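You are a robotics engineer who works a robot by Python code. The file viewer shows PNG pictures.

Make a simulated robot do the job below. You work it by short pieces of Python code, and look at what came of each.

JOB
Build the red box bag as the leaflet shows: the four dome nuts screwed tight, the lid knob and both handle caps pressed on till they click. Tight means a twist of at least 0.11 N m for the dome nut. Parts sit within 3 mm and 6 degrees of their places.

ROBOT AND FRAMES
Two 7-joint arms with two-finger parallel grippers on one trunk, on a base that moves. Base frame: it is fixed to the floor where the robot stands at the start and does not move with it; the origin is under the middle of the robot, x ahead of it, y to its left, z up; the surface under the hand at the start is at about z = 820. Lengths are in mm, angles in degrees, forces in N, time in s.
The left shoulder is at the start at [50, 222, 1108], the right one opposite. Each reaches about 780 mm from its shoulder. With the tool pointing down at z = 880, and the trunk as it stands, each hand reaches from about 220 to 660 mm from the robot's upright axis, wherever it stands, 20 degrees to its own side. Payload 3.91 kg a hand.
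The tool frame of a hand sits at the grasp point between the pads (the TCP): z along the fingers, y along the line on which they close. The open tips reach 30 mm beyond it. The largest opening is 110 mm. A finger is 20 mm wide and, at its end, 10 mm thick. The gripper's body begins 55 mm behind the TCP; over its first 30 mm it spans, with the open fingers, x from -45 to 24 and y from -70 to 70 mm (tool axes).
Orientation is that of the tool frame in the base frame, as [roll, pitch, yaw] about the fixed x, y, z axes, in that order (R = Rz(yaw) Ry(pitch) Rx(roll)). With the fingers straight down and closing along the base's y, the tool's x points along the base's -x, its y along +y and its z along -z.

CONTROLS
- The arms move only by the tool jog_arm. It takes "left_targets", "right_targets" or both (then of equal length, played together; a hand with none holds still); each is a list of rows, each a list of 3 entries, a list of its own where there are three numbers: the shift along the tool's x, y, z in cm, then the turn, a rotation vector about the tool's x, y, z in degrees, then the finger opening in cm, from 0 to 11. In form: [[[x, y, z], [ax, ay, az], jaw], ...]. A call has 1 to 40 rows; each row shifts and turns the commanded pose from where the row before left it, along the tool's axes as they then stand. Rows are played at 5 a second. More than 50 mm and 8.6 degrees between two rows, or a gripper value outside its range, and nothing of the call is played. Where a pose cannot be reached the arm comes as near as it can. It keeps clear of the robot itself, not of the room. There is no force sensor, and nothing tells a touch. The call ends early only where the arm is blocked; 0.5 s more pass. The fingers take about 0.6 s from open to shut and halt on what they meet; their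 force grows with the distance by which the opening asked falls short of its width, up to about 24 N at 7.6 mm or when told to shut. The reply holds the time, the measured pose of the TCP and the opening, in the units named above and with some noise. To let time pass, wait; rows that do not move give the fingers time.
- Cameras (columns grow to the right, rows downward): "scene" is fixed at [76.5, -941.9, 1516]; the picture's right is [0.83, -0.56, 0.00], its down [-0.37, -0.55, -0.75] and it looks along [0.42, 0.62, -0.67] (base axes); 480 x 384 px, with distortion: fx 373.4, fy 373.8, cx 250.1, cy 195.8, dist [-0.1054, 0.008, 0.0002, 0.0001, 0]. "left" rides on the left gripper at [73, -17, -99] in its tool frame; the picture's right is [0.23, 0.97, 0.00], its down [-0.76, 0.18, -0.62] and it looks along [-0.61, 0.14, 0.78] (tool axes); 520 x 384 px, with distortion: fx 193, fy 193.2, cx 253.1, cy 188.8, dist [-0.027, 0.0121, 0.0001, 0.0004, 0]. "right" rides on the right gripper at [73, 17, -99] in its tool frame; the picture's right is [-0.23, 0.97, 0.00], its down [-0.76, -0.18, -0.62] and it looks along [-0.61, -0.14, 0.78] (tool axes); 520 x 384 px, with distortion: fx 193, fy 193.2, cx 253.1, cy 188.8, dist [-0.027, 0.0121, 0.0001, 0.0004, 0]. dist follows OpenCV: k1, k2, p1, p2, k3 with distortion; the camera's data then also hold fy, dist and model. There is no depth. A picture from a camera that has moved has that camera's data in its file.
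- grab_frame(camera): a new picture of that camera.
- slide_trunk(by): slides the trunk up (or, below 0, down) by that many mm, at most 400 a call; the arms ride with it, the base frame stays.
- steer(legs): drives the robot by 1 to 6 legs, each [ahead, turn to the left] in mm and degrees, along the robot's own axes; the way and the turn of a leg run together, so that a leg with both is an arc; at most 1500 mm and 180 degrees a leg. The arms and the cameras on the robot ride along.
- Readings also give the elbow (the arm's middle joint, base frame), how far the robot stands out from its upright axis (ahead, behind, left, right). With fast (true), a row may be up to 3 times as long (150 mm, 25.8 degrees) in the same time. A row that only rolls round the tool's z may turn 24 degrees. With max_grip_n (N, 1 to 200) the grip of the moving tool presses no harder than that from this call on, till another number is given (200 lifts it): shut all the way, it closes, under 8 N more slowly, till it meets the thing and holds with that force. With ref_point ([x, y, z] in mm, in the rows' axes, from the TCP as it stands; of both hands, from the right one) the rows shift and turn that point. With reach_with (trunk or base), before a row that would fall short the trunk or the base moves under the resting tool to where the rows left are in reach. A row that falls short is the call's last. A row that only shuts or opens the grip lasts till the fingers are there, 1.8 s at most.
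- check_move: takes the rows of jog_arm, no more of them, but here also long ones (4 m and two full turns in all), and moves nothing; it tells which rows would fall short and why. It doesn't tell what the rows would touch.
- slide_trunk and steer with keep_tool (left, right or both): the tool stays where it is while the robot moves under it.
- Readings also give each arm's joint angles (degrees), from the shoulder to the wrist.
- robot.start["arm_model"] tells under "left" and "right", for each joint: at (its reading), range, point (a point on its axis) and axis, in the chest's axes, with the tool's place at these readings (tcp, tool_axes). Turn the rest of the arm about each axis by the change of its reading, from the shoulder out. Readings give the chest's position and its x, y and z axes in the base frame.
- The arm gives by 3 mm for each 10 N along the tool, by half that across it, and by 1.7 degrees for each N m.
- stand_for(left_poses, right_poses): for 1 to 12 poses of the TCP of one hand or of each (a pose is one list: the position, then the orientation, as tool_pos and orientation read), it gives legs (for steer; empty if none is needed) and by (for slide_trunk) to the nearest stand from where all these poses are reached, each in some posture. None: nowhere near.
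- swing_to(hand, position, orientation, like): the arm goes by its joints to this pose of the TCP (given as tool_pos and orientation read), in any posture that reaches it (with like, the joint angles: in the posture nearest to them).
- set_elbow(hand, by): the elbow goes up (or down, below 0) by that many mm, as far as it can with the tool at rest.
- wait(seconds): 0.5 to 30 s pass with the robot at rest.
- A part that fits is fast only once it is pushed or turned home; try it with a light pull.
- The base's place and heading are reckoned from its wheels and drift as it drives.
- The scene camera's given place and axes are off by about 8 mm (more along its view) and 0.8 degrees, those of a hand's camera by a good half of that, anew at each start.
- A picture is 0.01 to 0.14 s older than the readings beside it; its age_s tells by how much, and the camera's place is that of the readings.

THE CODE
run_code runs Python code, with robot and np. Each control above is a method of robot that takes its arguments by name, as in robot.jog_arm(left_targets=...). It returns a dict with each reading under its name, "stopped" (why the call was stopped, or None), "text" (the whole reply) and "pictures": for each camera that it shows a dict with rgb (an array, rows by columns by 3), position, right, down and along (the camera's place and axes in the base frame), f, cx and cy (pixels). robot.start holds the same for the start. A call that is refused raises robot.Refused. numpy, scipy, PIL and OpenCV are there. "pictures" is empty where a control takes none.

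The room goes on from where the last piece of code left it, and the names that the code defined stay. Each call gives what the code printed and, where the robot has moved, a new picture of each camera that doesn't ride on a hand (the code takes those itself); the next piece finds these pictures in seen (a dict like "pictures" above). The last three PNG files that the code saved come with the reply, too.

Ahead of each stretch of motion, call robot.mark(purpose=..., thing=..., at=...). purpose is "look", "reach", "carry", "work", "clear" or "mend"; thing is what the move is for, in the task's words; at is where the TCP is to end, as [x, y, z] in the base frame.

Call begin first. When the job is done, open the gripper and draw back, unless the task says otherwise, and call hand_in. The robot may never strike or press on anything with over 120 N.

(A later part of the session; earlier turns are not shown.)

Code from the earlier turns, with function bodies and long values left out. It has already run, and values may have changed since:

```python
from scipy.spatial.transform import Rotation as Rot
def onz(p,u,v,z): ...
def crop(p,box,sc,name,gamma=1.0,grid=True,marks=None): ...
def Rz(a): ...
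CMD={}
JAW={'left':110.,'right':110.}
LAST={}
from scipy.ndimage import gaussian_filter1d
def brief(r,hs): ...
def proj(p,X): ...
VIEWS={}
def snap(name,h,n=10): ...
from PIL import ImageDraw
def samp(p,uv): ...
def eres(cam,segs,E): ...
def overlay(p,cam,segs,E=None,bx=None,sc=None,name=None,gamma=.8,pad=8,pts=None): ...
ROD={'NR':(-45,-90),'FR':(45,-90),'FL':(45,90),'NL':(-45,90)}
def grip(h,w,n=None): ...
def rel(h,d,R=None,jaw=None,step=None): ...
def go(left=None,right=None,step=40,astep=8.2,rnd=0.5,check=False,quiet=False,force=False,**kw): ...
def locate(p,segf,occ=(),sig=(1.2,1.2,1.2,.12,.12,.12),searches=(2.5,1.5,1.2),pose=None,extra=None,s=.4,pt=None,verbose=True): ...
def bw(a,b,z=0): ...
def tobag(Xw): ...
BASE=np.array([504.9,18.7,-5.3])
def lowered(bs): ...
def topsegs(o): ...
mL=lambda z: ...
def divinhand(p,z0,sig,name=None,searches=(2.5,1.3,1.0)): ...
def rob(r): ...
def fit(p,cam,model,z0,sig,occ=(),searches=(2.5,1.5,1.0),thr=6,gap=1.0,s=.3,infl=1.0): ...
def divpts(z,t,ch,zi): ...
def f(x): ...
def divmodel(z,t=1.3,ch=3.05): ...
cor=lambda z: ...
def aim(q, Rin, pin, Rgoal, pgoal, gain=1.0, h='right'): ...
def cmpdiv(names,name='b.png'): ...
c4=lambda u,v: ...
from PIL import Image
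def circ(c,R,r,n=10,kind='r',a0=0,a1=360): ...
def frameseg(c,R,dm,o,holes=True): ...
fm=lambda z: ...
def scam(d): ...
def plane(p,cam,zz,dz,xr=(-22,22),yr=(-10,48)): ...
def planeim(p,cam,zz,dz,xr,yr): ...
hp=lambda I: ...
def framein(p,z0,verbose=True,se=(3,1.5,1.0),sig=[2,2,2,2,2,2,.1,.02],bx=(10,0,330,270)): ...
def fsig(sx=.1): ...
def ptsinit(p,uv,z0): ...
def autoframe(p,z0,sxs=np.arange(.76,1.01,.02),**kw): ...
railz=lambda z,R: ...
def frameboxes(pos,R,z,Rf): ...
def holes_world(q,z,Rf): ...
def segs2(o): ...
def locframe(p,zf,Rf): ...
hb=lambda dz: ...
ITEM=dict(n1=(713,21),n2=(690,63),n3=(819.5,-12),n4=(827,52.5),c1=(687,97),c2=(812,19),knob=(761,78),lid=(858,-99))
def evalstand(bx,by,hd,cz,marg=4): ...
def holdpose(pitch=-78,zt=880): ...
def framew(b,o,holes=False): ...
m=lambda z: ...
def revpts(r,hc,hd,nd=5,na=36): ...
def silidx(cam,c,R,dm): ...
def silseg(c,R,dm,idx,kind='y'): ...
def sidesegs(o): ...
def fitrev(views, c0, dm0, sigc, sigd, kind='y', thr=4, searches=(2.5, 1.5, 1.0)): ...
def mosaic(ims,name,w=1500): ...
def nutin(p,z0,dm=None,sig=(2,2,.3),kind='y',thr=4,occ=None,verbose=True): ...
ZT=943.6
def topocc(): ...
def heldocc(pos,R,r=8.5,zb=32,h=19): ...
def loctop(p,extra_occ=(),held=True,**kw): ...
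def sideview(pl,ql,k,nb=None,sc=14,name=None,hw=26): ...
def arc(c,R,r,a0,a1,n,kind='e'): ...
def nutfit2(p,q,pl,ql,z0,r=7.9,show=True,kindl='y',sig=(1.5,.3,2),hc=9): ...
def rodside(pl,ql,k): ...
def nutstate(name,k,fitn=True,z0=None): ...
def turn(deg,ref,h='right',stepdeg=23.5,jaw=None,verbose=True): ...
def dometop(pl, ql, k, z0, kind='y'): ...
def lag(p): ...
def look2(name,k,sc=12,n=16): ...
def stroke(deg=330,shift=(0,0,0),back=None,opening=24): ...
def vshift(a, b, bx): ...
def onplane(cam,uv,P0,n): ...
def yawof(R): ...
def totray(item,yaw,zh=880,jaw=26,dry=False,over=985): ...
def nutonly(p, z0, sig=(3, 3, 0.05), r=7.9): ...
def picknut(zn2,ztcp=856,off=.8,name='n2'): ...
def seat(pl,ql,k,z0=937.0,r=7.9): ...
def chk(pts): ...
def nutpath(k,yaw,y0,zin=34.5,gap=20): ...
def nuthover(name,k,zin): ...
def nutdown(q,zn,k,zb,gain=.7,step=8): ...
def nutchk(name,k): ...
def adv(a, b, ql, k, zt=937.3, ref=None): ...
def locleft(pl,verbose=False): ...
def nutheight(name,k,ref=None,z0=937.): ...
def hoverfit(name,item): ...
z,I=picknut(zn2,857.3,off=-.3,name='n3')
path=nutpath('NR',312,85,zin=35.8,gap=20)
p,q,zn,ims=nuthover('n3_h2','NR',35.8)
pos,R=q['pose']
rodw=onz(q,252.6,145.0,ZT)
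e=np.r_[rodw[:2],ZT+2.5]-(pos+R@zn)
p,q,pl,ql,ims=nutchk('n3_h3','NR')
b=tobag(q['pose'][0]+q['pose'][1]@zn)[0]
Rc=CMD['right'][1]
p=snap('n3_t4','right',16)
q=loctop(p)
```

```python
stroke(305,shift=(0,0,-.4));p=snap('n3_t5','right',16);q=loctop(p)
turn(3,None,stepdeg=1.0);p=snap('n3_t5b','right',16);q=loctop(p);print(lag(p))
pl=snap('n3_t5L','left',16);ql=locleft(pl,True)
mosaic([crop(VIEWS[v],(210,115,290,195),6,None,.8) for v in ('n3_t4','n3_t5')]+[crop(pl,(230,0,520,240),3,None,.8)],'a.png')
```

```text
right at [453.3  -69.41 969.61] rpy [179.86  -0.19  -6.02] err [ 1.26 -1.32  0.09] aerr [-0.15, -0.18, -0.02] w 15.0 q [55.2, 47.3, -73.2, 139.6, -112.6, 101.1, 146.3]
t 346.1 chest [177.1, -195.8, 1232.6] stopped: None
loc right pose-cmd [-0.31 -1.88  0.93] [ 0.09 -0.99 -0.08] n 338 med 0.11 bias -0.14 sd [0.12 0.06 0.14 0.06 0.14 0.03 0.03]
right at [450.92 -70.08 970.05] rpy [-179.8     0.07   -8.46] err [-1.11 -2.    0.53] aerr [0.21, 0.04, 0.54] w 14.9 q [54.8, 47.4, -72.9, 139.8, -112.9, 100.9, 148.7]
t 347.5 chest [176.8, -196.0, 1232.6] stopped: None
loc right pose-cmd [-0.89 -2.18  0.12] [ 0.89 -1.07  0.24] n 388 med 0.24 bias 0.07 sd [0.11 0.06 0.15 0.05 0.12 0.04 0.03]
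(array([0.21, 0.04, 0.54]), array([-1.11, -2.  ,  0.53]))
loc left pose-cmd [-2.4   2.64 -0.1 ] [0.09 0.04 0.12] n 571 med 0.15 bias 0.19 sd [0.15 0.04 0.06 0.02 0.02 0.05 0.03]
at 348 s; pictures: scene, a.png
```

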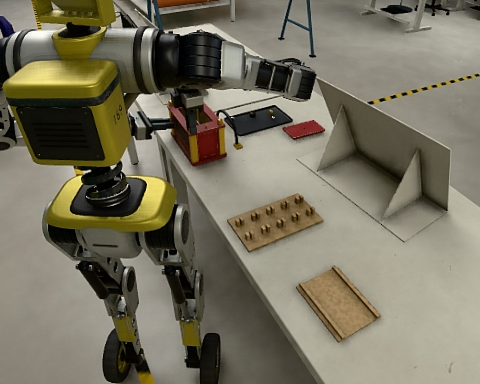

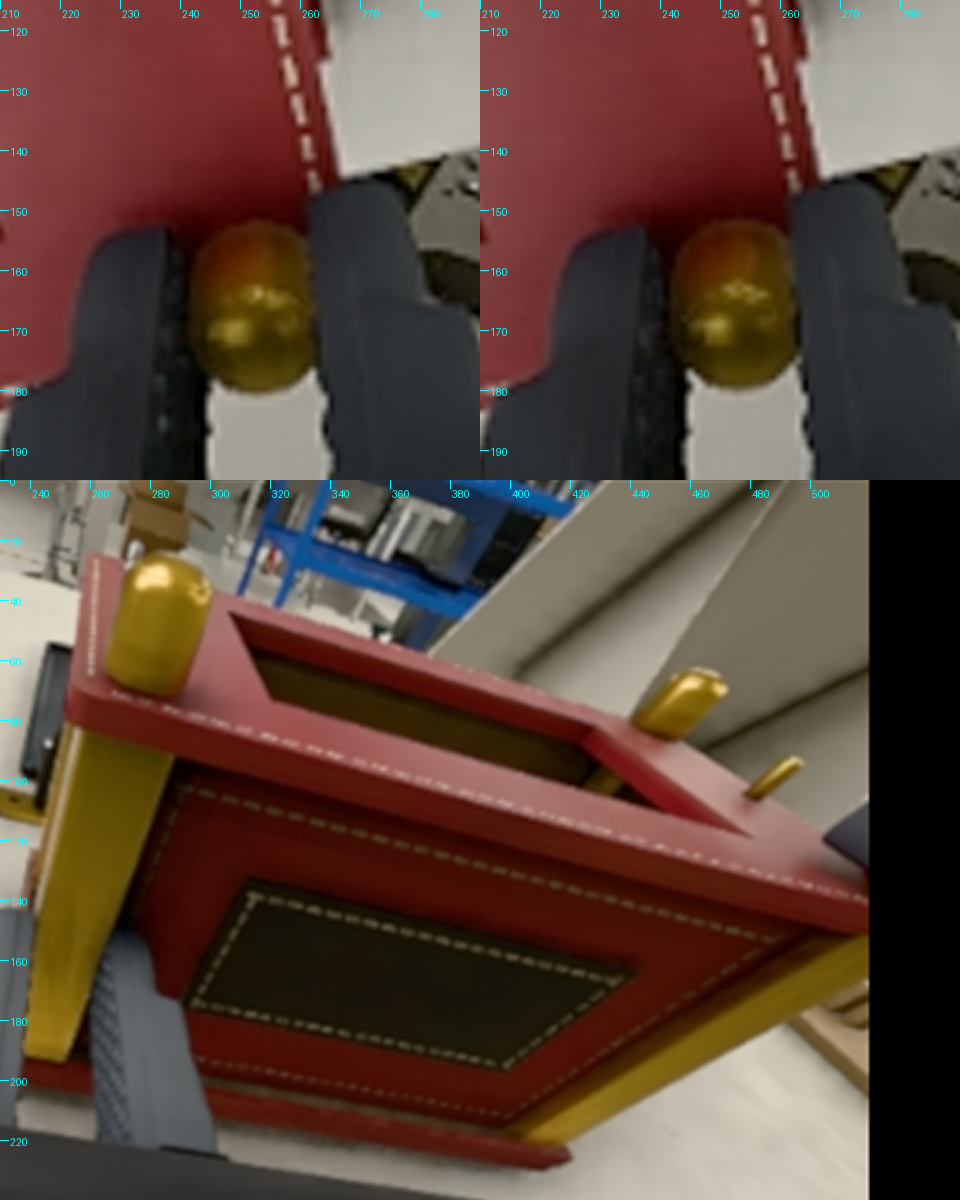

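```python
NUTON=['NL','FR','NR']
robot.mark(purpose='clear',thing='dome nut',at=[452,-68,1000])
grip('right',26);p=snap('n3_rel','right',16);print(lag(p));q=loctop(p,held=False)
mosaic([overlay(p,q,q['sg'],q['E'],(0,0,420,250),3.3,None,gamma=.8)],'a.png')
ITEM['n4']=(827.0,52.0)
w=totray('n4',175,over=975)
go(right=w,check=True)
```

```text
right at [452.23 -68.89 968.38] rpy [-179.87   -0.05   -8.49] err [ 0.2  -0.81 -1.15] aerr [0.12, -0.07, 0.51] w 26.1 q [54.6, 47.4, -73.0, 139.7, -113.1, 100.8, 148.7]
t 348.1 chest [176.8, -195.9, 1232.6] stopped: None
(array([ 0.12, -0.07,  0.51]), array([ 0.2 , -0.81, -1.15]))
loc right pose-cmd [0.2  0.48 0.36] [ 0.07 -0.34  0.46] n 451 med 0.11 bias -0.15 sd [0.1  0.04 0.11 0.03 0.09 0.03 0.02]
3.3 [  62.   47.  -72.  140. -105.  102.  118.] [ 665. -252. 1135.] | 0.0 [  67.   57.  -72.  124. -101.   96.   44.] [ 676. -297. 1168.] | 0.0 [  68.   56.  -75.  104. -102.   90.  -24.] [ 677. -292. 1170.] | 0.1 [  73.   37.  -77.   44. -101.   82. -105.] [ 659. -190. 1164.] | 0.2 [  70.   28.  -77.   25. -101.   76. -124.] [ 636. -151. 1145.] | 
27 rows; every row is in reach
at 348 s; pictures: scene, a.png
```

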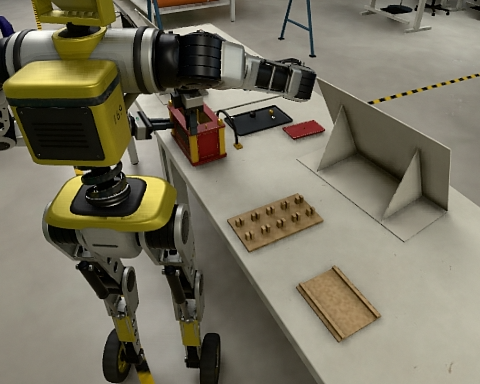

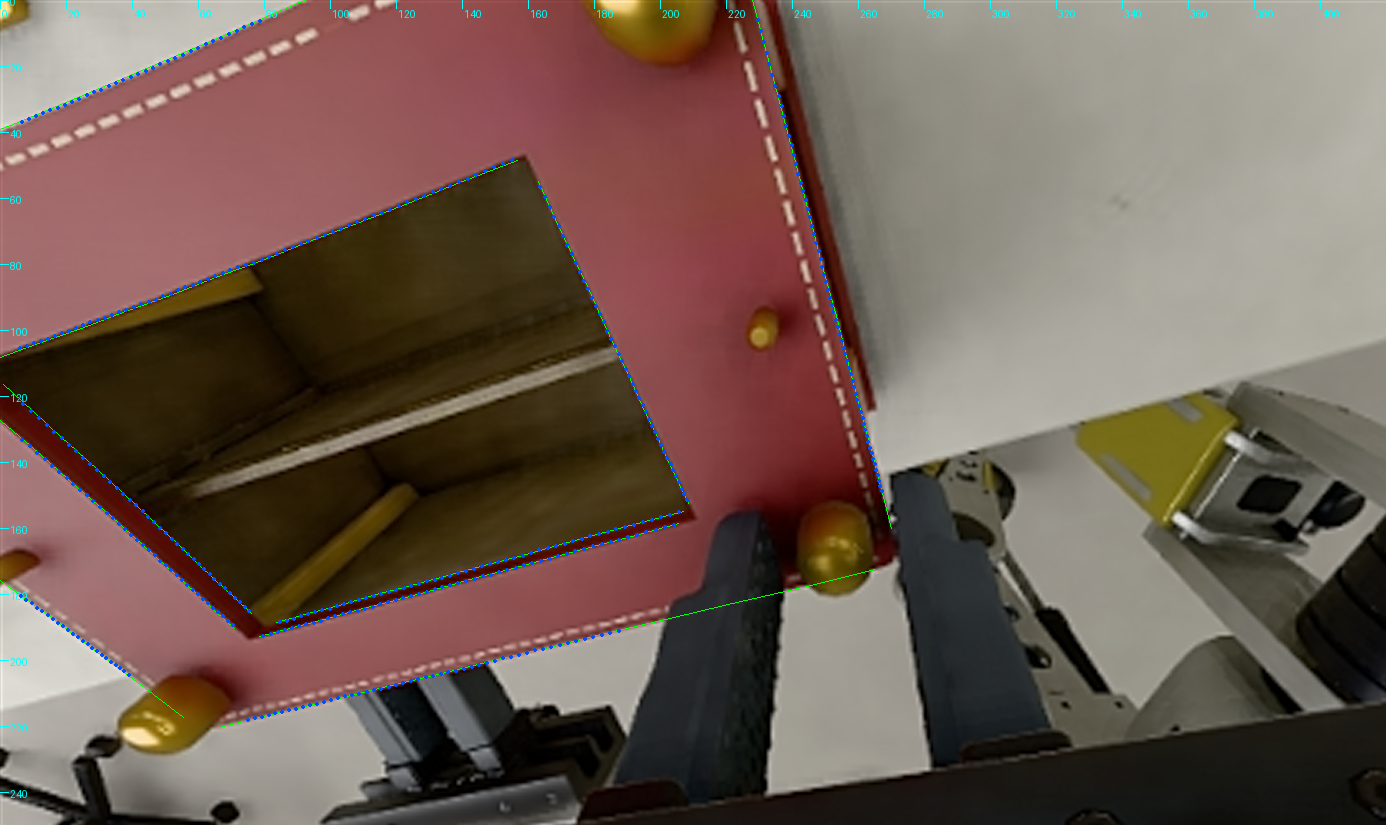

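```python
def nutz_right(name,k,pose=None):
    p=VIEWS[name];best=None
    for dx,dy in ((0,0),(0,1.5),(0,-1.5),(1.5,0),(-1.5,0)):
        pos0=(p['cmd'][0]+p['meas'][0]+p['read'][0])/3+[dx,dy,0]
        q=locate(p,lambda o:framew(BASE,o),topocc()+heldocc(pos0,p['meas'][1]),sig=(1.5,1.5,1.5,.2,.2,.4),searches=(2.5,1.5,1.0),pose=(pos0,p['meas'][1]),verbose=False)
        sc=(np.abs(eres(q,q['sg'],q['E']))<.35).sum()
        if best is None or sc>best[0]: best=(sc,q)
    q=best[1];c=bw(*ROD[k],0);d=q['position']-c;d[2]=0;d/=np.linalg.norm(d);t=np.array([-d[1],d[0],0])
    ss,zs=np.meshgrid(np.arange(-12,12,.2),np.arange(985,915,-.2))
    im=samp(p,proj(q,c+np.outer(ss.ravel(),t)+np.outer(zs.ravel(),[0,0,1]))).reshape(*ss.shape,3)
    prof=im[:,52:68].mean(1);g=np.gradient(gaussian_filter1d(prof[:,2],3));i=g[20:130].argmin()+20;a=(g[i-1]-g[i+1])/(2*(g[i-1]-2*g[i]+g[i+1]));top=985-.2*(i+a)
    g=np.gradient(gaussian_filter1d(prof[:,1],3));i=g[270:340].argmin()+270;a=(g[i-1]-g[i+1])/(2*(g[i-1]-2*g[i]+g[i+1]));bot=985-.2*(i+a)
    print(name,best[0],'outline top',round(top,2),'bottom',round(bot,2),'pose-cmd',(q['pose'][0]-p['cmd'][0]).round(2),np.degrees(Rot.from_matrix(q['pose'][1]@p['meas'][1].T).as_rotvec()).round(2))
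    return Image.fromarray(np.clip(im,0,255).astype(np.uint8)).resize((240,700),Image.BICUBIC)
mosaic([nutz_right(v,'NR') for v in ('n3_t2','n3_t3','n3_t4','n3_t5','n3_t5b','n3_rel')],'a.png')
```

```text
n3_t2 359 outline top 962.94 bottom 923.85 pose-cmd [ 0.18  0.6  -0.58] [-0.1  -0.51 -0.22]
n3_t3 382 outline top 962.74 bottom 923.13 pose-cmd [-0.56  0.53 -0.29] [-0.01 -0.59 -0.23]
n3_t4 347 outline top 961.97 bottom 922.0 pose-cmd [-0.28  0.57 -0.15] [-0.02 -0.6  -0.12]
n3_t5 349 outline top 961.71 bottom 922.14 pose-cmd [0.33 0.63 1.52] [-0.01 -0.39 -0.02]
n3_t5b 390 outline top 961.49 bottom 922.0 pose-cmd [0.22 0.45 1.5 ] [-0.13 -0.44 -0.02]
n3_rel 392 outline top 961.35 bottom 921.74 pose-cmd [0.17 0.48 0.34] [-0.06 -0.31 -0.04]
at 348 s; pictures: a.png
```

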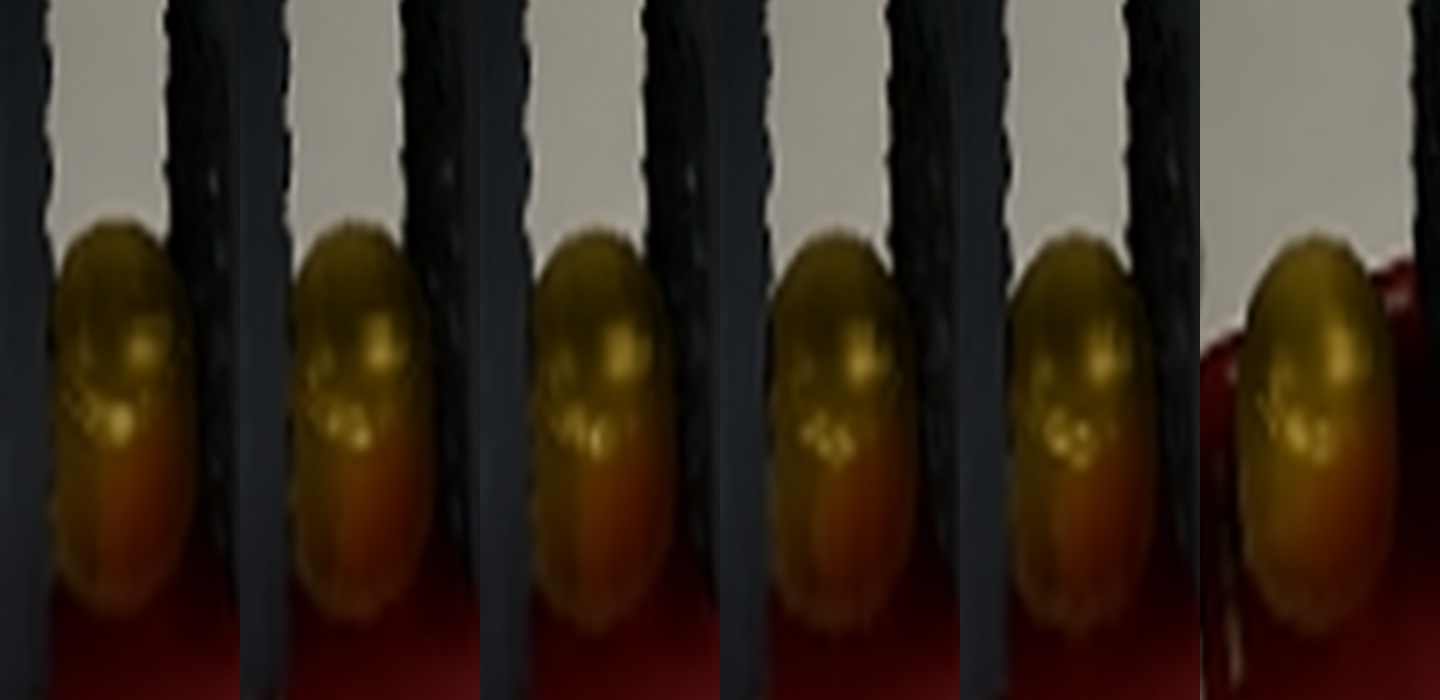

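```python
robot.mark(purpose='work',thing='dome nut',at=bw(*ROD['NR'],970).round(0).tolist())
rows=[[[0,0,0],[0,0,-22.5],2.6]]*8+[[[0,0,0],[0,0,0],0]]+[[[0,0,0],[0,0,22],0]]*8
r=robot.jog_arm(right_targets=rows);LAST.update(r);JAW['right']=0;CMD['right']=(CMD['right'][0],CMD['right'][1]@Rz(-4));brief(r,['right'])
p=snap('n3_t6','right',16)
turn(4,None,stepdeg=1.0);p=snap('n3_t6b','right',16);print(lag(p))
robot.mark(purpose='clear',thing='dome nut',at=[452,-68,1000])
grip('right',26);p=snap('n3_rel2','right',16);print(lag(p))
mosaic([nutz_right(v,'NR') for v in ('n3_t5','n3_t5b','n3_rel','n3_t6','n3_t6b','n3_rel2')],'a.png')
```

```text
right at [452.97 -69.32 970.01] rpy [-179.85    0.05   -4.45] err [ 0.94 -1.23  0.49] aerr [0.16, 0.04, 0.55] w 15.7 q [55.3, 47.6, -73.6, 139.7, -112.8, 100.4, 144.7]
t 352.6 chest [176.8, -196.0, 1233.0] stopped: None
right at [452.66 -68.83 969.46] rpy [-179.92    0.03   -8.44] err [ 0.63 -0.74 -0.07] aerr [0.08, 0.02, 0.56] w 15.6 q [54.8, 47.5, -73.1, 139.7, -113.0, 100.7, 148.5]
t 353.7 chest [176.8, -196.0, 1232.9] stopped: None
(array([0.08, 0.02, 0.56]), array([ 0.63, -0.74, -0.07]))
right at [452.67 -68.97 969.37] rpy [-179.93    0.03   -8.5 ] err [ 0.64 -0.88 -0.16] aerr [0.08, 0.02, 0.5] w 26.0 q [54.8, 47.5, -73.1, 139.8, -113.0, 100.7, 148.6]
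t 354.3 chest [176.8, -196.0, 1232.9] stopped: None
(array([0.08, 0.02, 0.5 ]), array([ 0.64, -0.88, -0.16]))
n3_t5 349 outline top 961.71 bottom 922.14 pose-cmd [0.33 0.63 1.52] [-0.01 -0.39 -0.02]
n3_t5b 390 outline top 961.49 bottom 922.0 pose-cmd [0.22 0.45 1.5 ] [-0.13 -0.44 -0.02]
n3_rel 392 outline top 961.35 bottom 921.74 pose-cmd [0.17 0.48 0.34] [-0.06 -0.31 -0.04]
n3_t6 348 outline top 960.65 bottom 921.94 pose-cmd [0.84 1.01 0.36] [0.15 0.22 0.05]
n3_t6b 396 outline top 961.46 bottom 921.96 pose-cmd [0.34 0.51 0.93] [-0.05 -0.38  0.13]
n3_rel2 398 outline top 961.46 bottom 921.99 pose-cmd [0.27 0.41 0.97] [-0.04 -0.37  0.07]
at 354 s; pictures: scene, a.png
```

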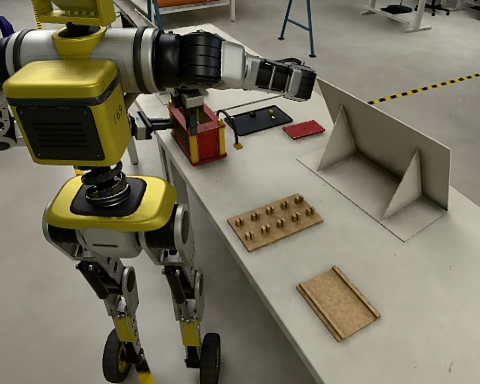

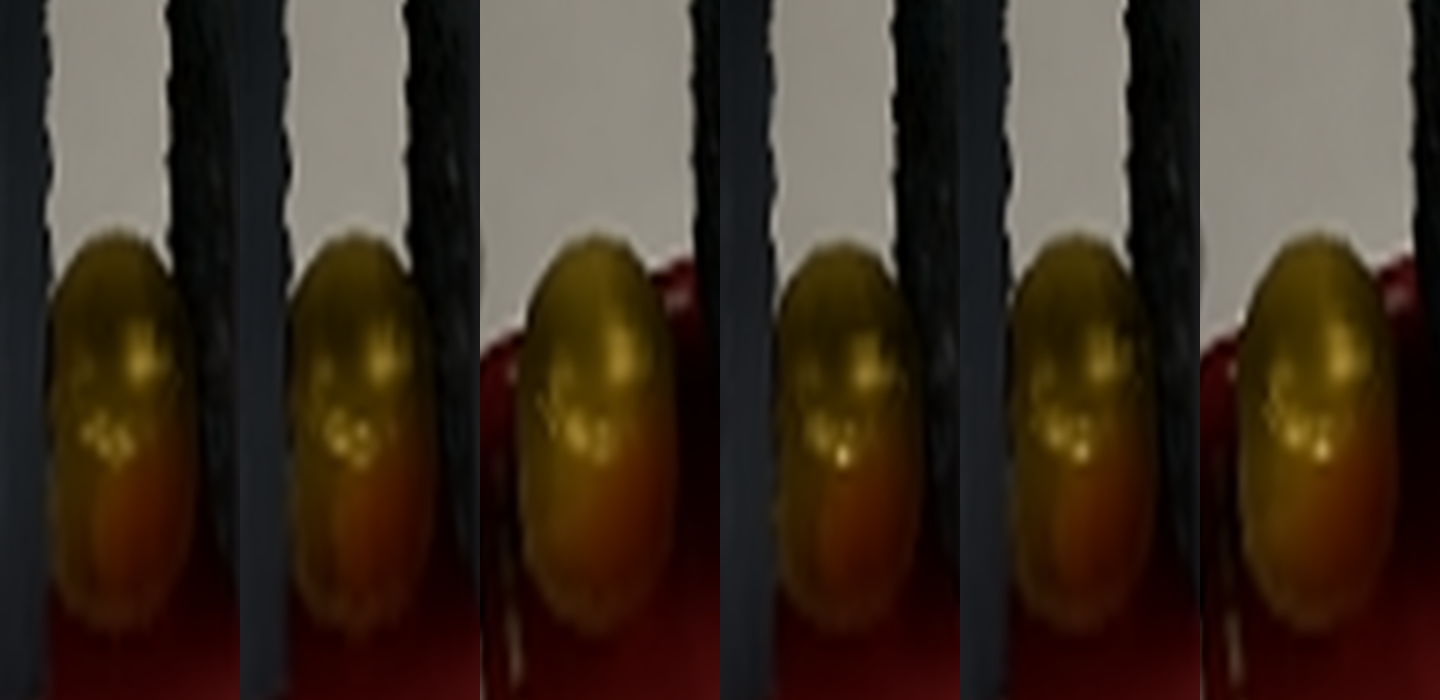

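```python
w=totray('n4',195,over=975)
go(right=w,check=True)
robot.mark(purpose='reach',thing='dome nut',at=[*np.round(ITEM['n4']),856])
go(right=w,astep=14,fast=True,force=True)
zn2=hoverfit('n4_h','n4')
```

```text
3.2 [  62.   47.  -73.  140. -105.  102.  115.] [ 665. -252. 1137.] | 0.1 [  67.   57.  -73.  124. -101.   95.   35.] [ 677. -297. 1170.] | 0.0 [  69.   57.  -76.  104. -102.   89.  -39.] [ 677. -292. 1173.] | 0.2 [  73.   37.  -78.   44. -100.   82. -124.] [ 659. -190. 1165.] | 0.2 [  71.   27.  -78.   25. -100.   75. -144.] [ 635. -151. 1146.] | 
28 rows; every row is in reach
right at [826.45  51.82 879.88] rpy [-179.99   -0.1  -164.76] err [-0.55 -0.18 -0.12] aerr [-0.04, 0.09, 0.24] w 26.0 q [70.5, 27.1, -77.5, 24.6, -100.3, 75.8, -144.8]
t 358.8 chest [176.9, -196.9, 1231.4] stopped: None
in hand [-2.12 -2.45 56.27] 84 0.1
[-0.68  0.04 56.28] [634.4, -148.7, 1143.6]
at 359 s; pictures: scene, a.png
```

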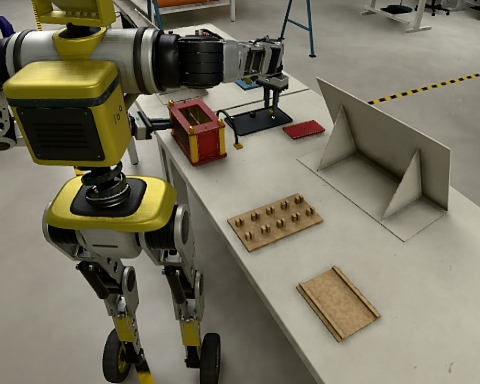

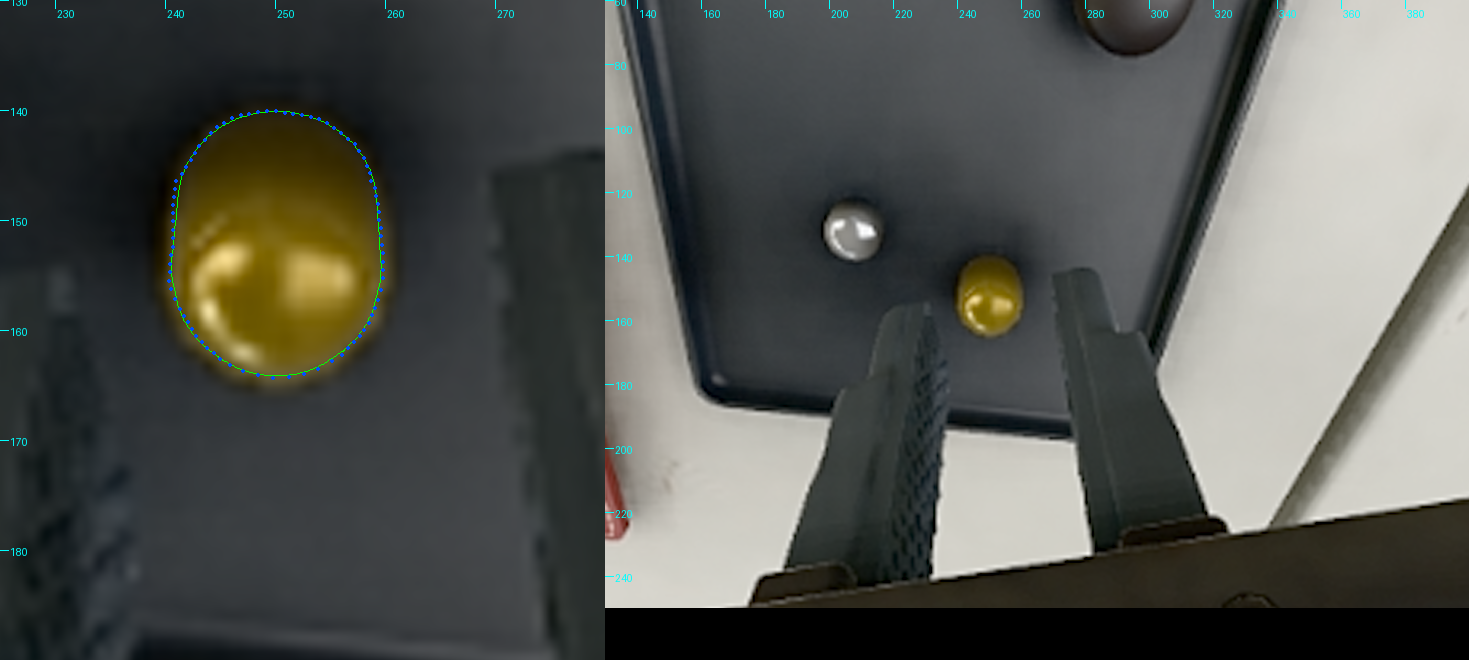

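```python
z,I=picknut(zn2*[1.1,1.15,1],856.3,off=.7,name='n4');print(LAST['right_elbow'])
zin=VIEWS['n4_s']['meas'][0][2]*.6+856.3*.4-821.8;print(zin)
assert 14<LAST['right_gripper_width']<16.2
path=nutpath('FL',270,195,zin=zin,gap=20)
robot.mark(purpose='carry',thing='dome nut',at=bw(*ROD['FL'],973).round(0).tolist())
go(right=path)
p,q,zn,ims=nuthover('n4_h2','FL',zin);mosaic(ims+[I],'a.png')
```

```text
right at [827.84  51.23 861.45] rpy [ 179.98   -0.03 -164.82] err [-2.08  0.78  5.15] aerr [0.01, 0.04, 0.18] w 26.0 q [70.0, 21.1, -78.4, 11.9, -98.0, 72.7, -151.5]
t 360.1 chest [176.4, -197.8, 1232.4] stopped: None
clock: 360.1
left_tool_pos: [435.1, 112.2, 879.6]
left_orientation: [-180.0, -77.9, -5.5]
left_gripper_width: 17.3
left_joint angles: [22.3, 33.1, -67.1, 98.2, -162.3, 0.4, 16.2]
left_elbow: [-29.1, 151.3, 993.8]
right_tool_pos: [829.1, 50.4, 860.3]
right_orientation: [180.0, -0.1, -164.9]
right_gripper_width: 26.0
right_joint angles: [70.0, 21.1, -78.4, 11.9, -98.0, 72.7, -151.5]
right_elbow: [615.4, -125.7, 1138.7]
right hand out of reach, approached as far as the arm can: row 3 (row 3: the arm is stretched; short by 4.0 mm and 0.0 degrees)
right joints allow a turn about the tool's z of: [320.0, -20.0]
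trunk travel left (down, up): [-475.0, 7.0]
robot x, y, heading: [175.6, -196.6, 53.7]
stands out: [639.0, 293.0, 439.0, 436.0]
chest position: [176.4, -197.8, 1232.4]
chest axes: [[0.5939, 0.8045, 0.0001], [-0.8045, 0.5939, 0.0001], [0.0001, -0.0001, 1.0]]
Traceback (most recent call last):
  File "code188", line 1, in <module>
    z,I=picknut(zn2*[1.1,1.15,1],856.3,off=.7,name='n4');print(LAST['right_elbow'])
        ~~~~~~~^^^^^^^^^^^^^^^^^^^^^^^^^^^^^^^^^^^^^^^^^
  File "code165", line 3, in picknut
    go(right=[(np.r_[t[:2],ztcp+12],None,None),(t,None,None)],step=9,rnd=0)
    ~~^^^^^^^^^^^^^^^^^^^^^^^^^^^^^^^^^^^^^^^^^^^^^^^^^^^^^^^^^^^^^^^^^^^^^
  File "code48", line 27, in go
    print(r['text']);resync(tuple(end));raise RuntimeError('move ended early')
                                        ^^^^^^^^^^^^^^^^^^^^^^^^^^^^^^^^^^^^^^
RuntimeError: move ended early
at 360 s; pictures: scene
```

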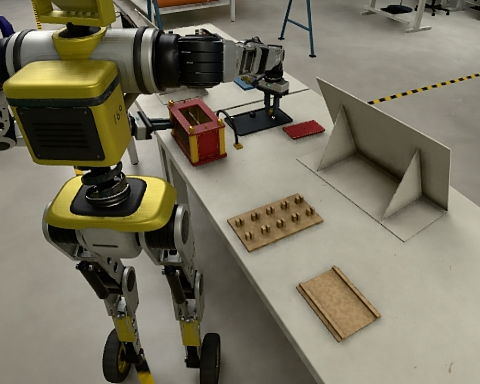

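```python
zn2=hoverfit('n4_o','n4');print(CMD['right'][0],VIEWS['n4_o']['meas'][0],VIEWS['n4_o']['read'][0])
```

```text
in hand [-1.11  0.12 37.81] 98 0.43
[ 0.59  0.95 37.86] [615.4, -125.7, 1138.7]
[828.47  50.81 860.88] [827.84  51.23 861.45] [829.1  50.4 860.3]
at 360 s; pictures: a.png
```

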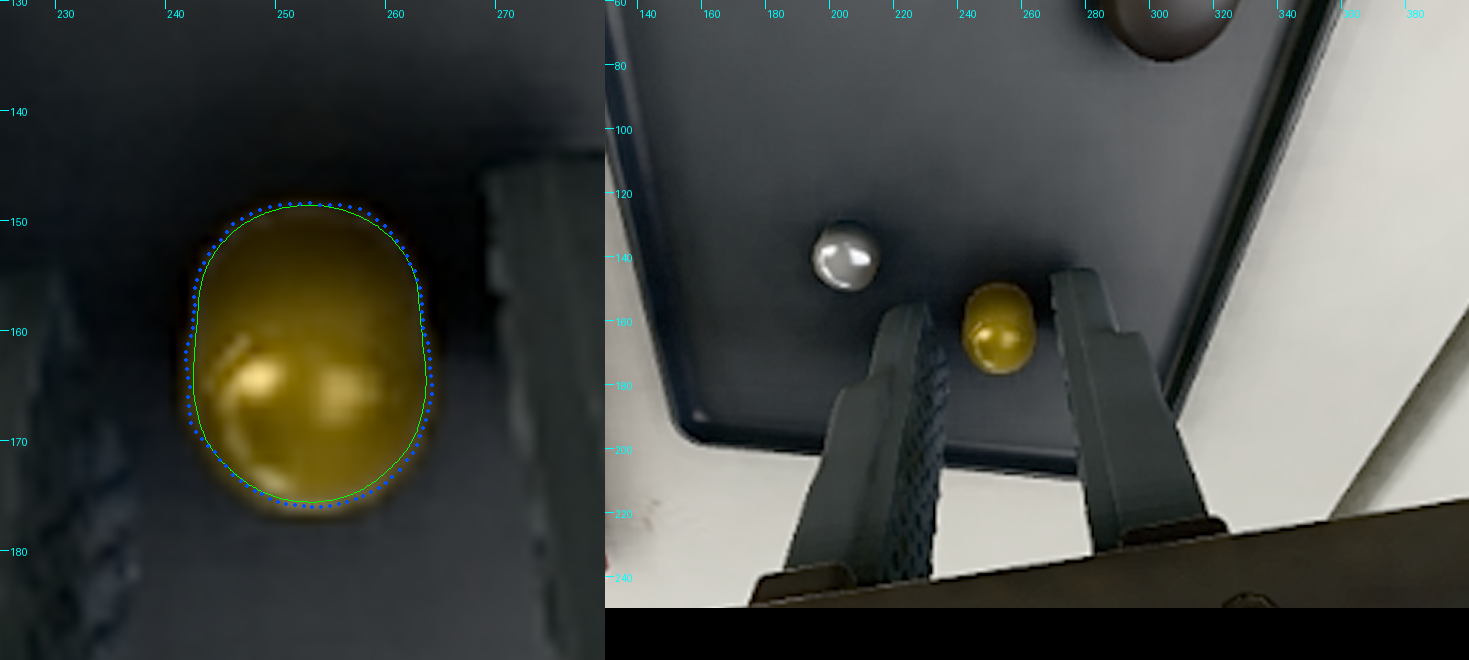

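```python
grip('right',0);p=snap('n4_s','right');zin=39.0
z,I=nutin(p,[-1,0,37.3],sig=(2,2,.05))
assert 14.2<LAST['right_gripper_width']<16.2
path=nutpath('FL',270,195,zin=zin,gap=19)
path[0]=(path[0][0]+[-8,-6,0],)+path[0][1:]
robot.mark(purpose='carry',thing='dome nut',at=bw(*ROD['FL'],977).round(0).tolist())
go(right=path)
p,q,zn,ims=nuthover('n4_h2','FL',zin);mosaic(ims+[I],'a.png')
```

```text
right at [827.73  51.32 861.24] rpy [ 180.     -0.04 -164.8 ] err [-0.74  0.5   0.37] aerr [-0.0, -0.02, 0.06] w 14.8 q [70.0, 21.1, -78.4, 11.9, -98.0, 72.7, -151.4]
t 360.6 chest [176.4, -197.7, 1232.4] stopped: None
in hand [-1.06 -0.35 37.28] 49 0.37
0.0 [  72.   30.  -79.   29.  -99.   78. -142.] | 0.0 [  76.   40.  -81.   81. -101.   88. -124.] | 0.2 [  79.   37.  -82.   90.  -99.   92. -145.] | 0.0 [  79.   33.  -83.   93.  -99.   92. -157.] | 
right at [ 559.42  101.53 1000.51] rpy [-179.75    0.18  -89.61] err [ 1.28 -2.19 -1.09] aerr [0.18, -0.25, 0.39] w 14.8 q [79.1, 33.5, -83.0, 94.5, -99.2, 91.6, -156.5]
t 364.1 chest [176.4, -197.7, 1232.4] stopped: None
loc right pose-cmd [-0.71 -0.86  0.13] [ 0.15 -0.23  0.5 ] n 406 med 0.05 bias -0.05 sd [0.11 0.14 0.15 0.08 0.08 0.05 0.03]
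nut in hand [-2.15 -0.31 39.  ] 23 bottom in bag [[ 44.61  91.37 962.74]]
at 364 s; pictures: scene, a.png
```

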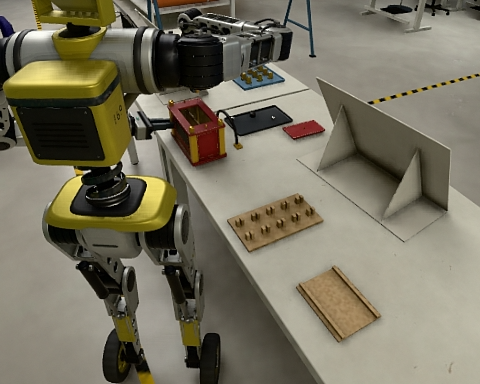

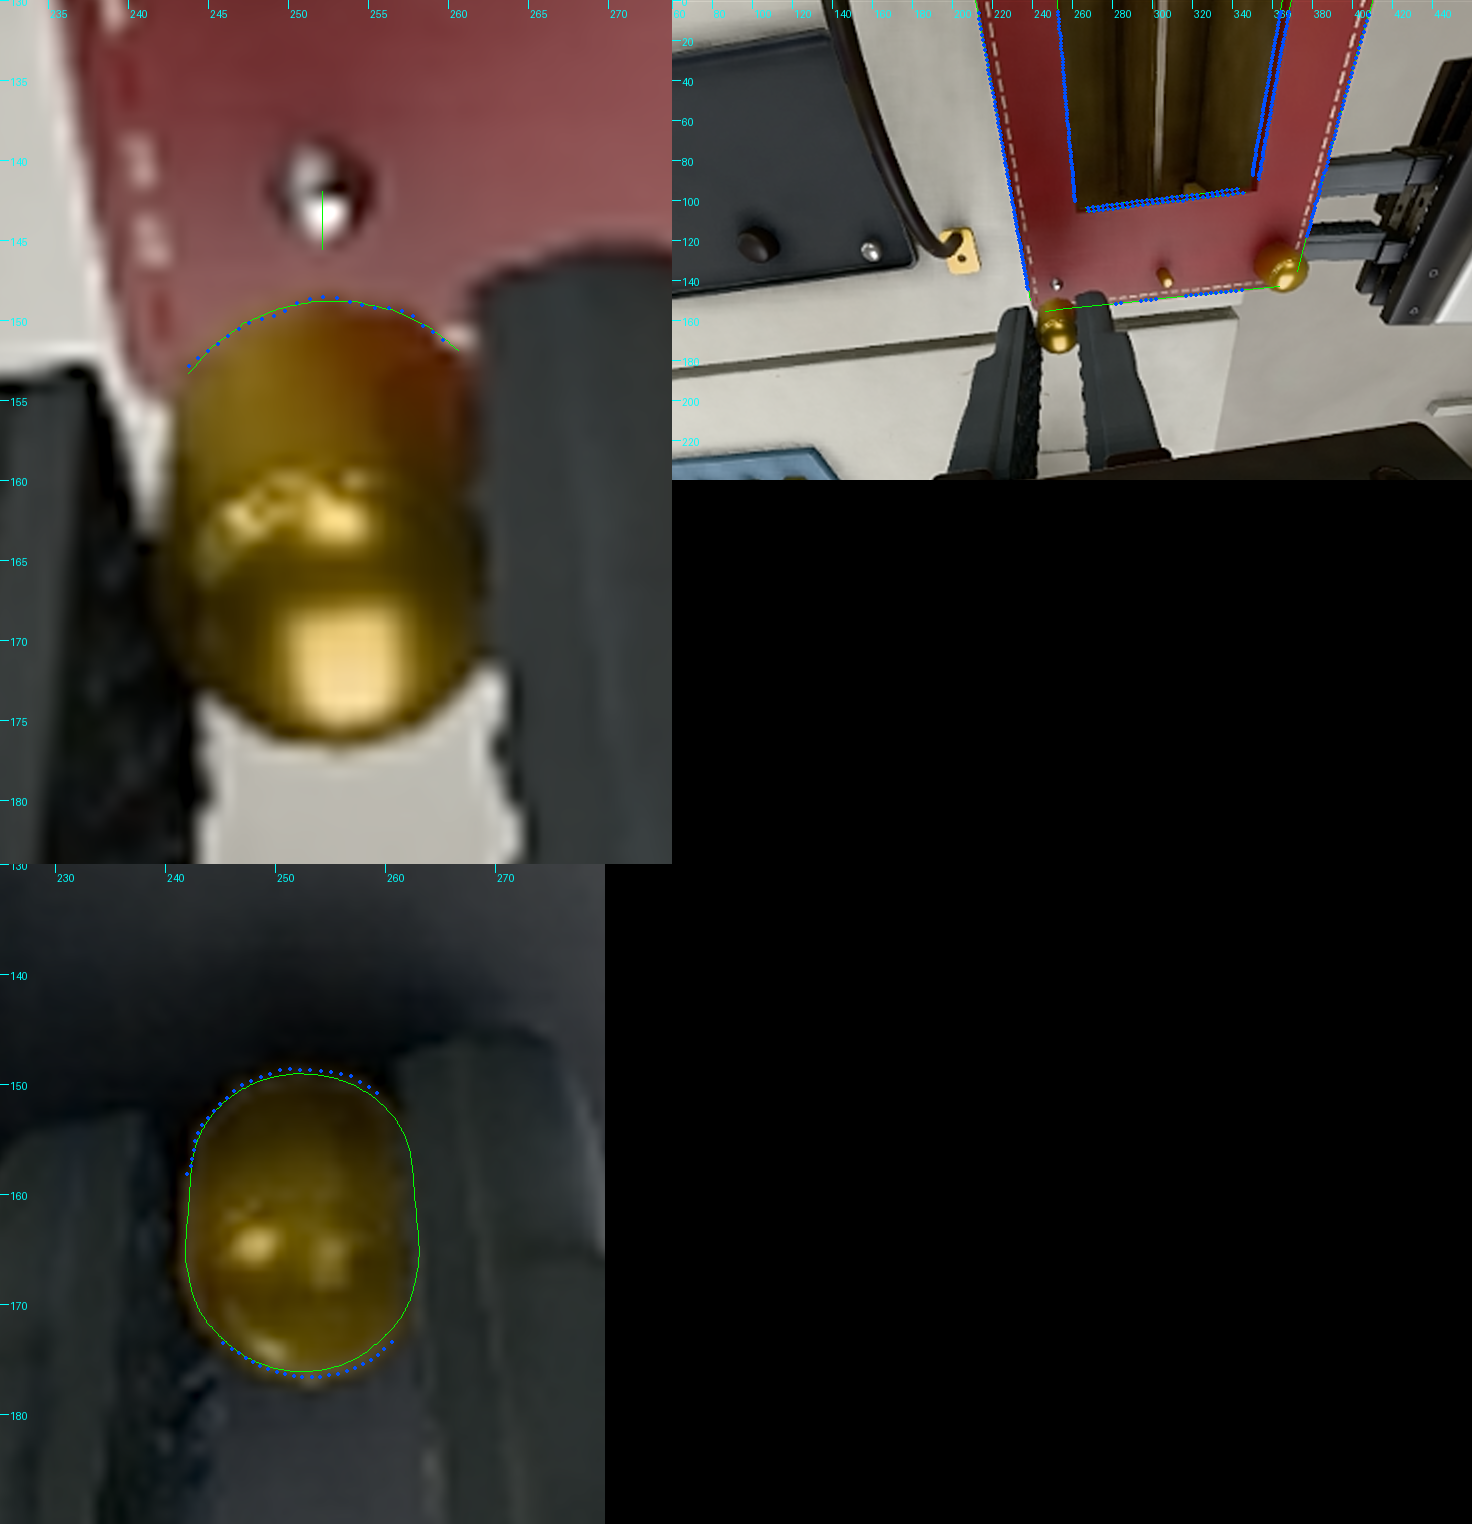

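```python
pl=snap('n4_h2L','left',16);ql=locleft(pl,True)
mosaic([crop(VIEWS[v],(240,5,320,105),9,None,.8) for v in ('n_L4','n4_h2L')]+[crop(VIEWS[v],(420,50,520,170),7,None,.8) for v in ('n_L4','n4_h2L')],'a.png')
p=VIEWS['n4_h2'];print(tobag(onz(q,252.1,143.6,ZT)),tobag(onz(q,252.1,143.6,942.3)))
```

```text
loc left pose-cmd [-2.09  2.6  -0.15] [0.13 0.13 0.09] n 574 med 0.12 bias 0.19 sd [0.15 0.04 0.06 0.02 0.02 0.05 0.03]
[[ 44.82  88.22 943.6 ]] [[ 44.9   88.82 942.3 ]]
at 364 s; pictures: a.png
```

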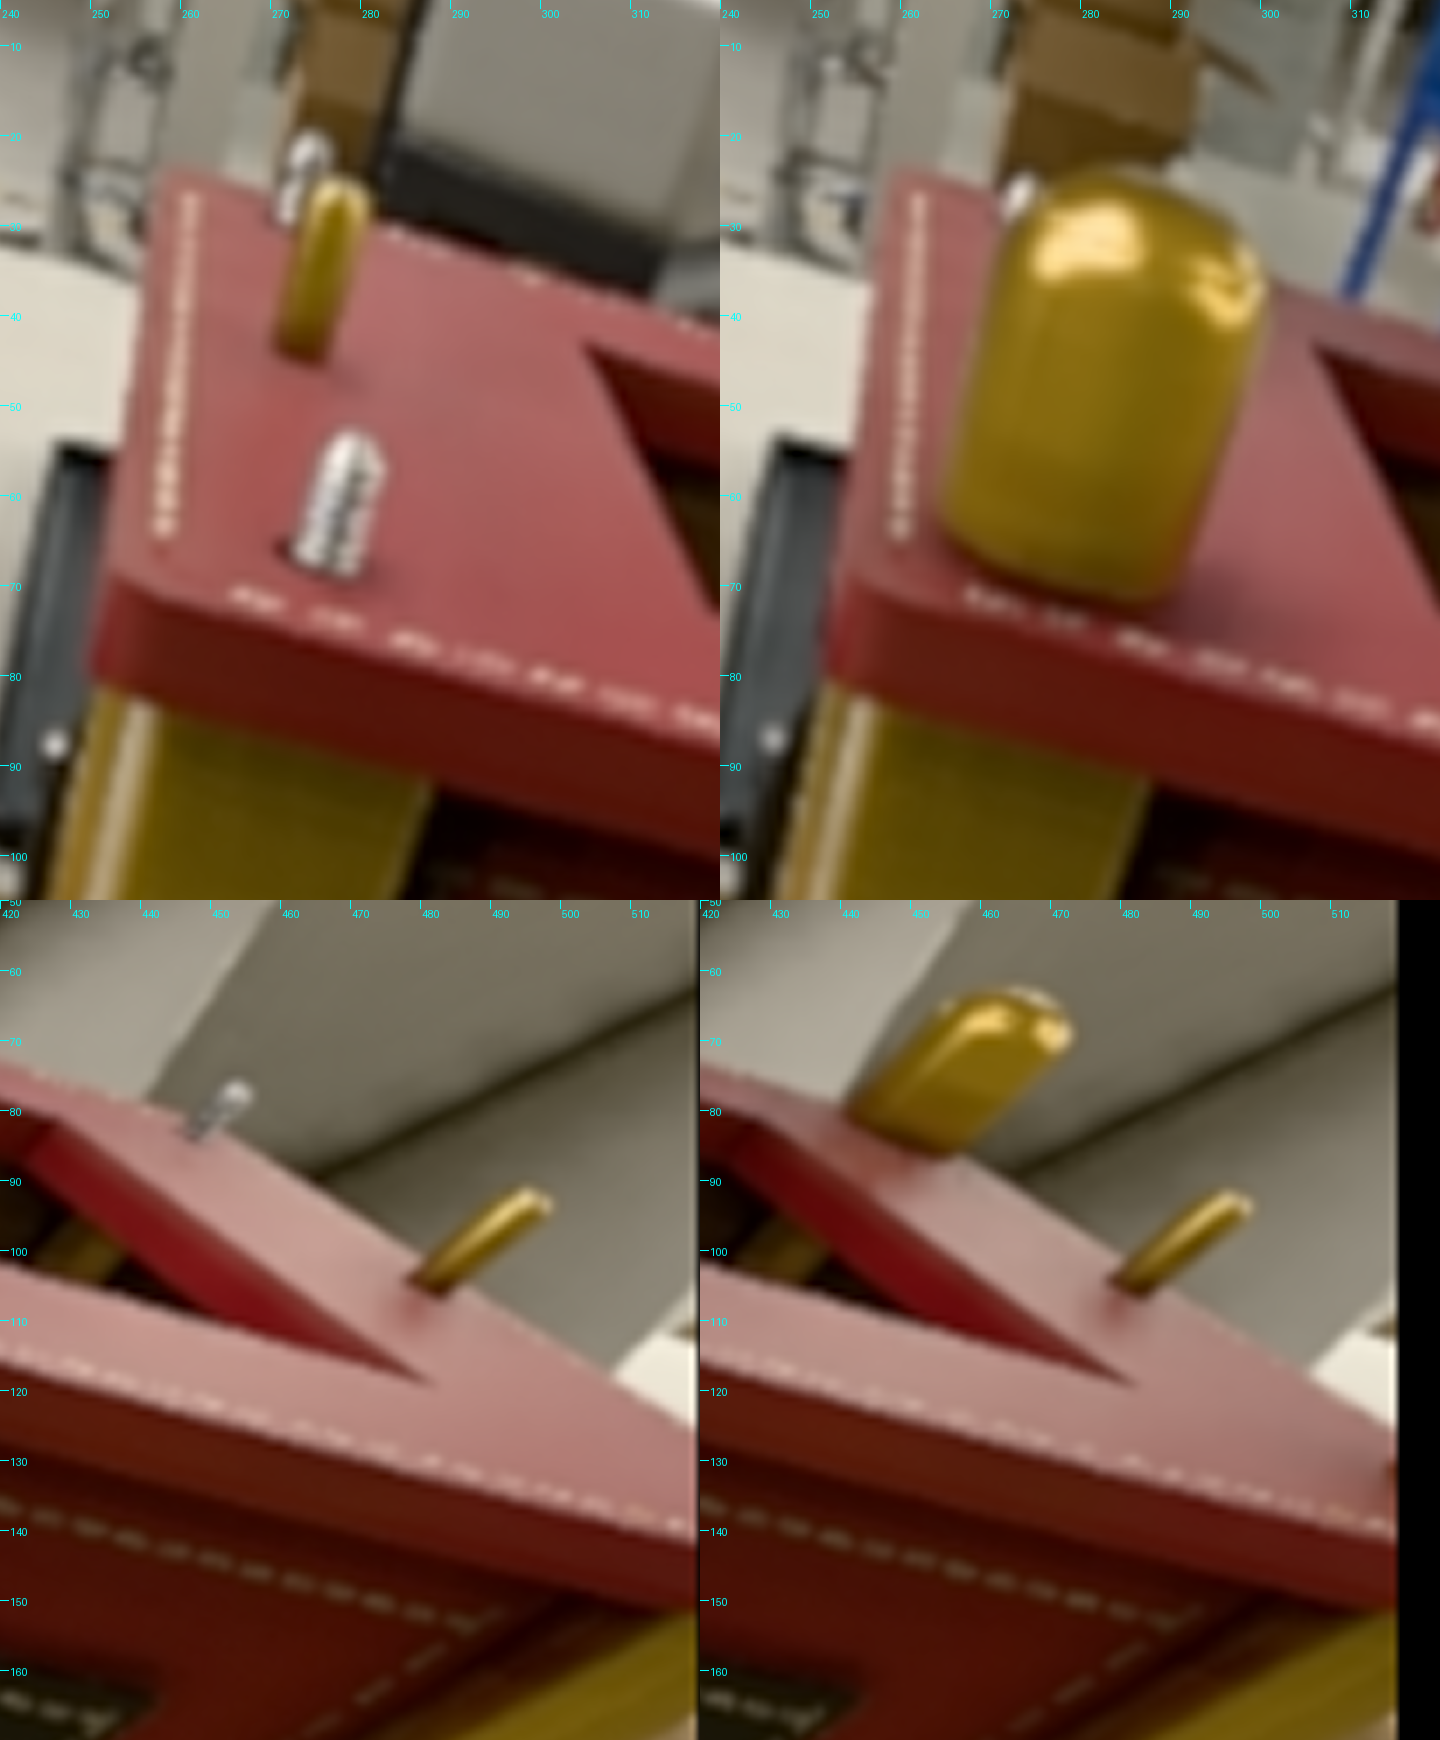

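```python
vs=['n_L4','n_L7','n2_h3L','n2_h4L','n2_t1L','n2_t2L','n2_t3L','n2_t4L','n2_t5L','n3_h3L','n3_t5L','n4_h2L']
ims=[]
for v in vs:
    I=crop(VIEWS[v],(262,10,288,40),14,None,.8);ImageDraw.Draw(I).text((150,400),v,fill=(0,255,0));ims.append(I)
mosaic(ims,'a.png')
mosaic([crop(VIEWS[v],b,14,None,.8) for v,b in (('n1_h2',(125,106,155,136)),('n_R1',(230,0,260,30)),('n4_h2',(237,128,267,158)),('n3_h2',(237,128,267,158)),('n2_h2',(237,128,267,158)),('n3_h2',(86,207,116,237)),('n2_t3',(317,197,347,227)),('n2_t5',(317,197,347,227)))],'b.png')
```

```text
at 364 s; pictures: a.png, b.png
```

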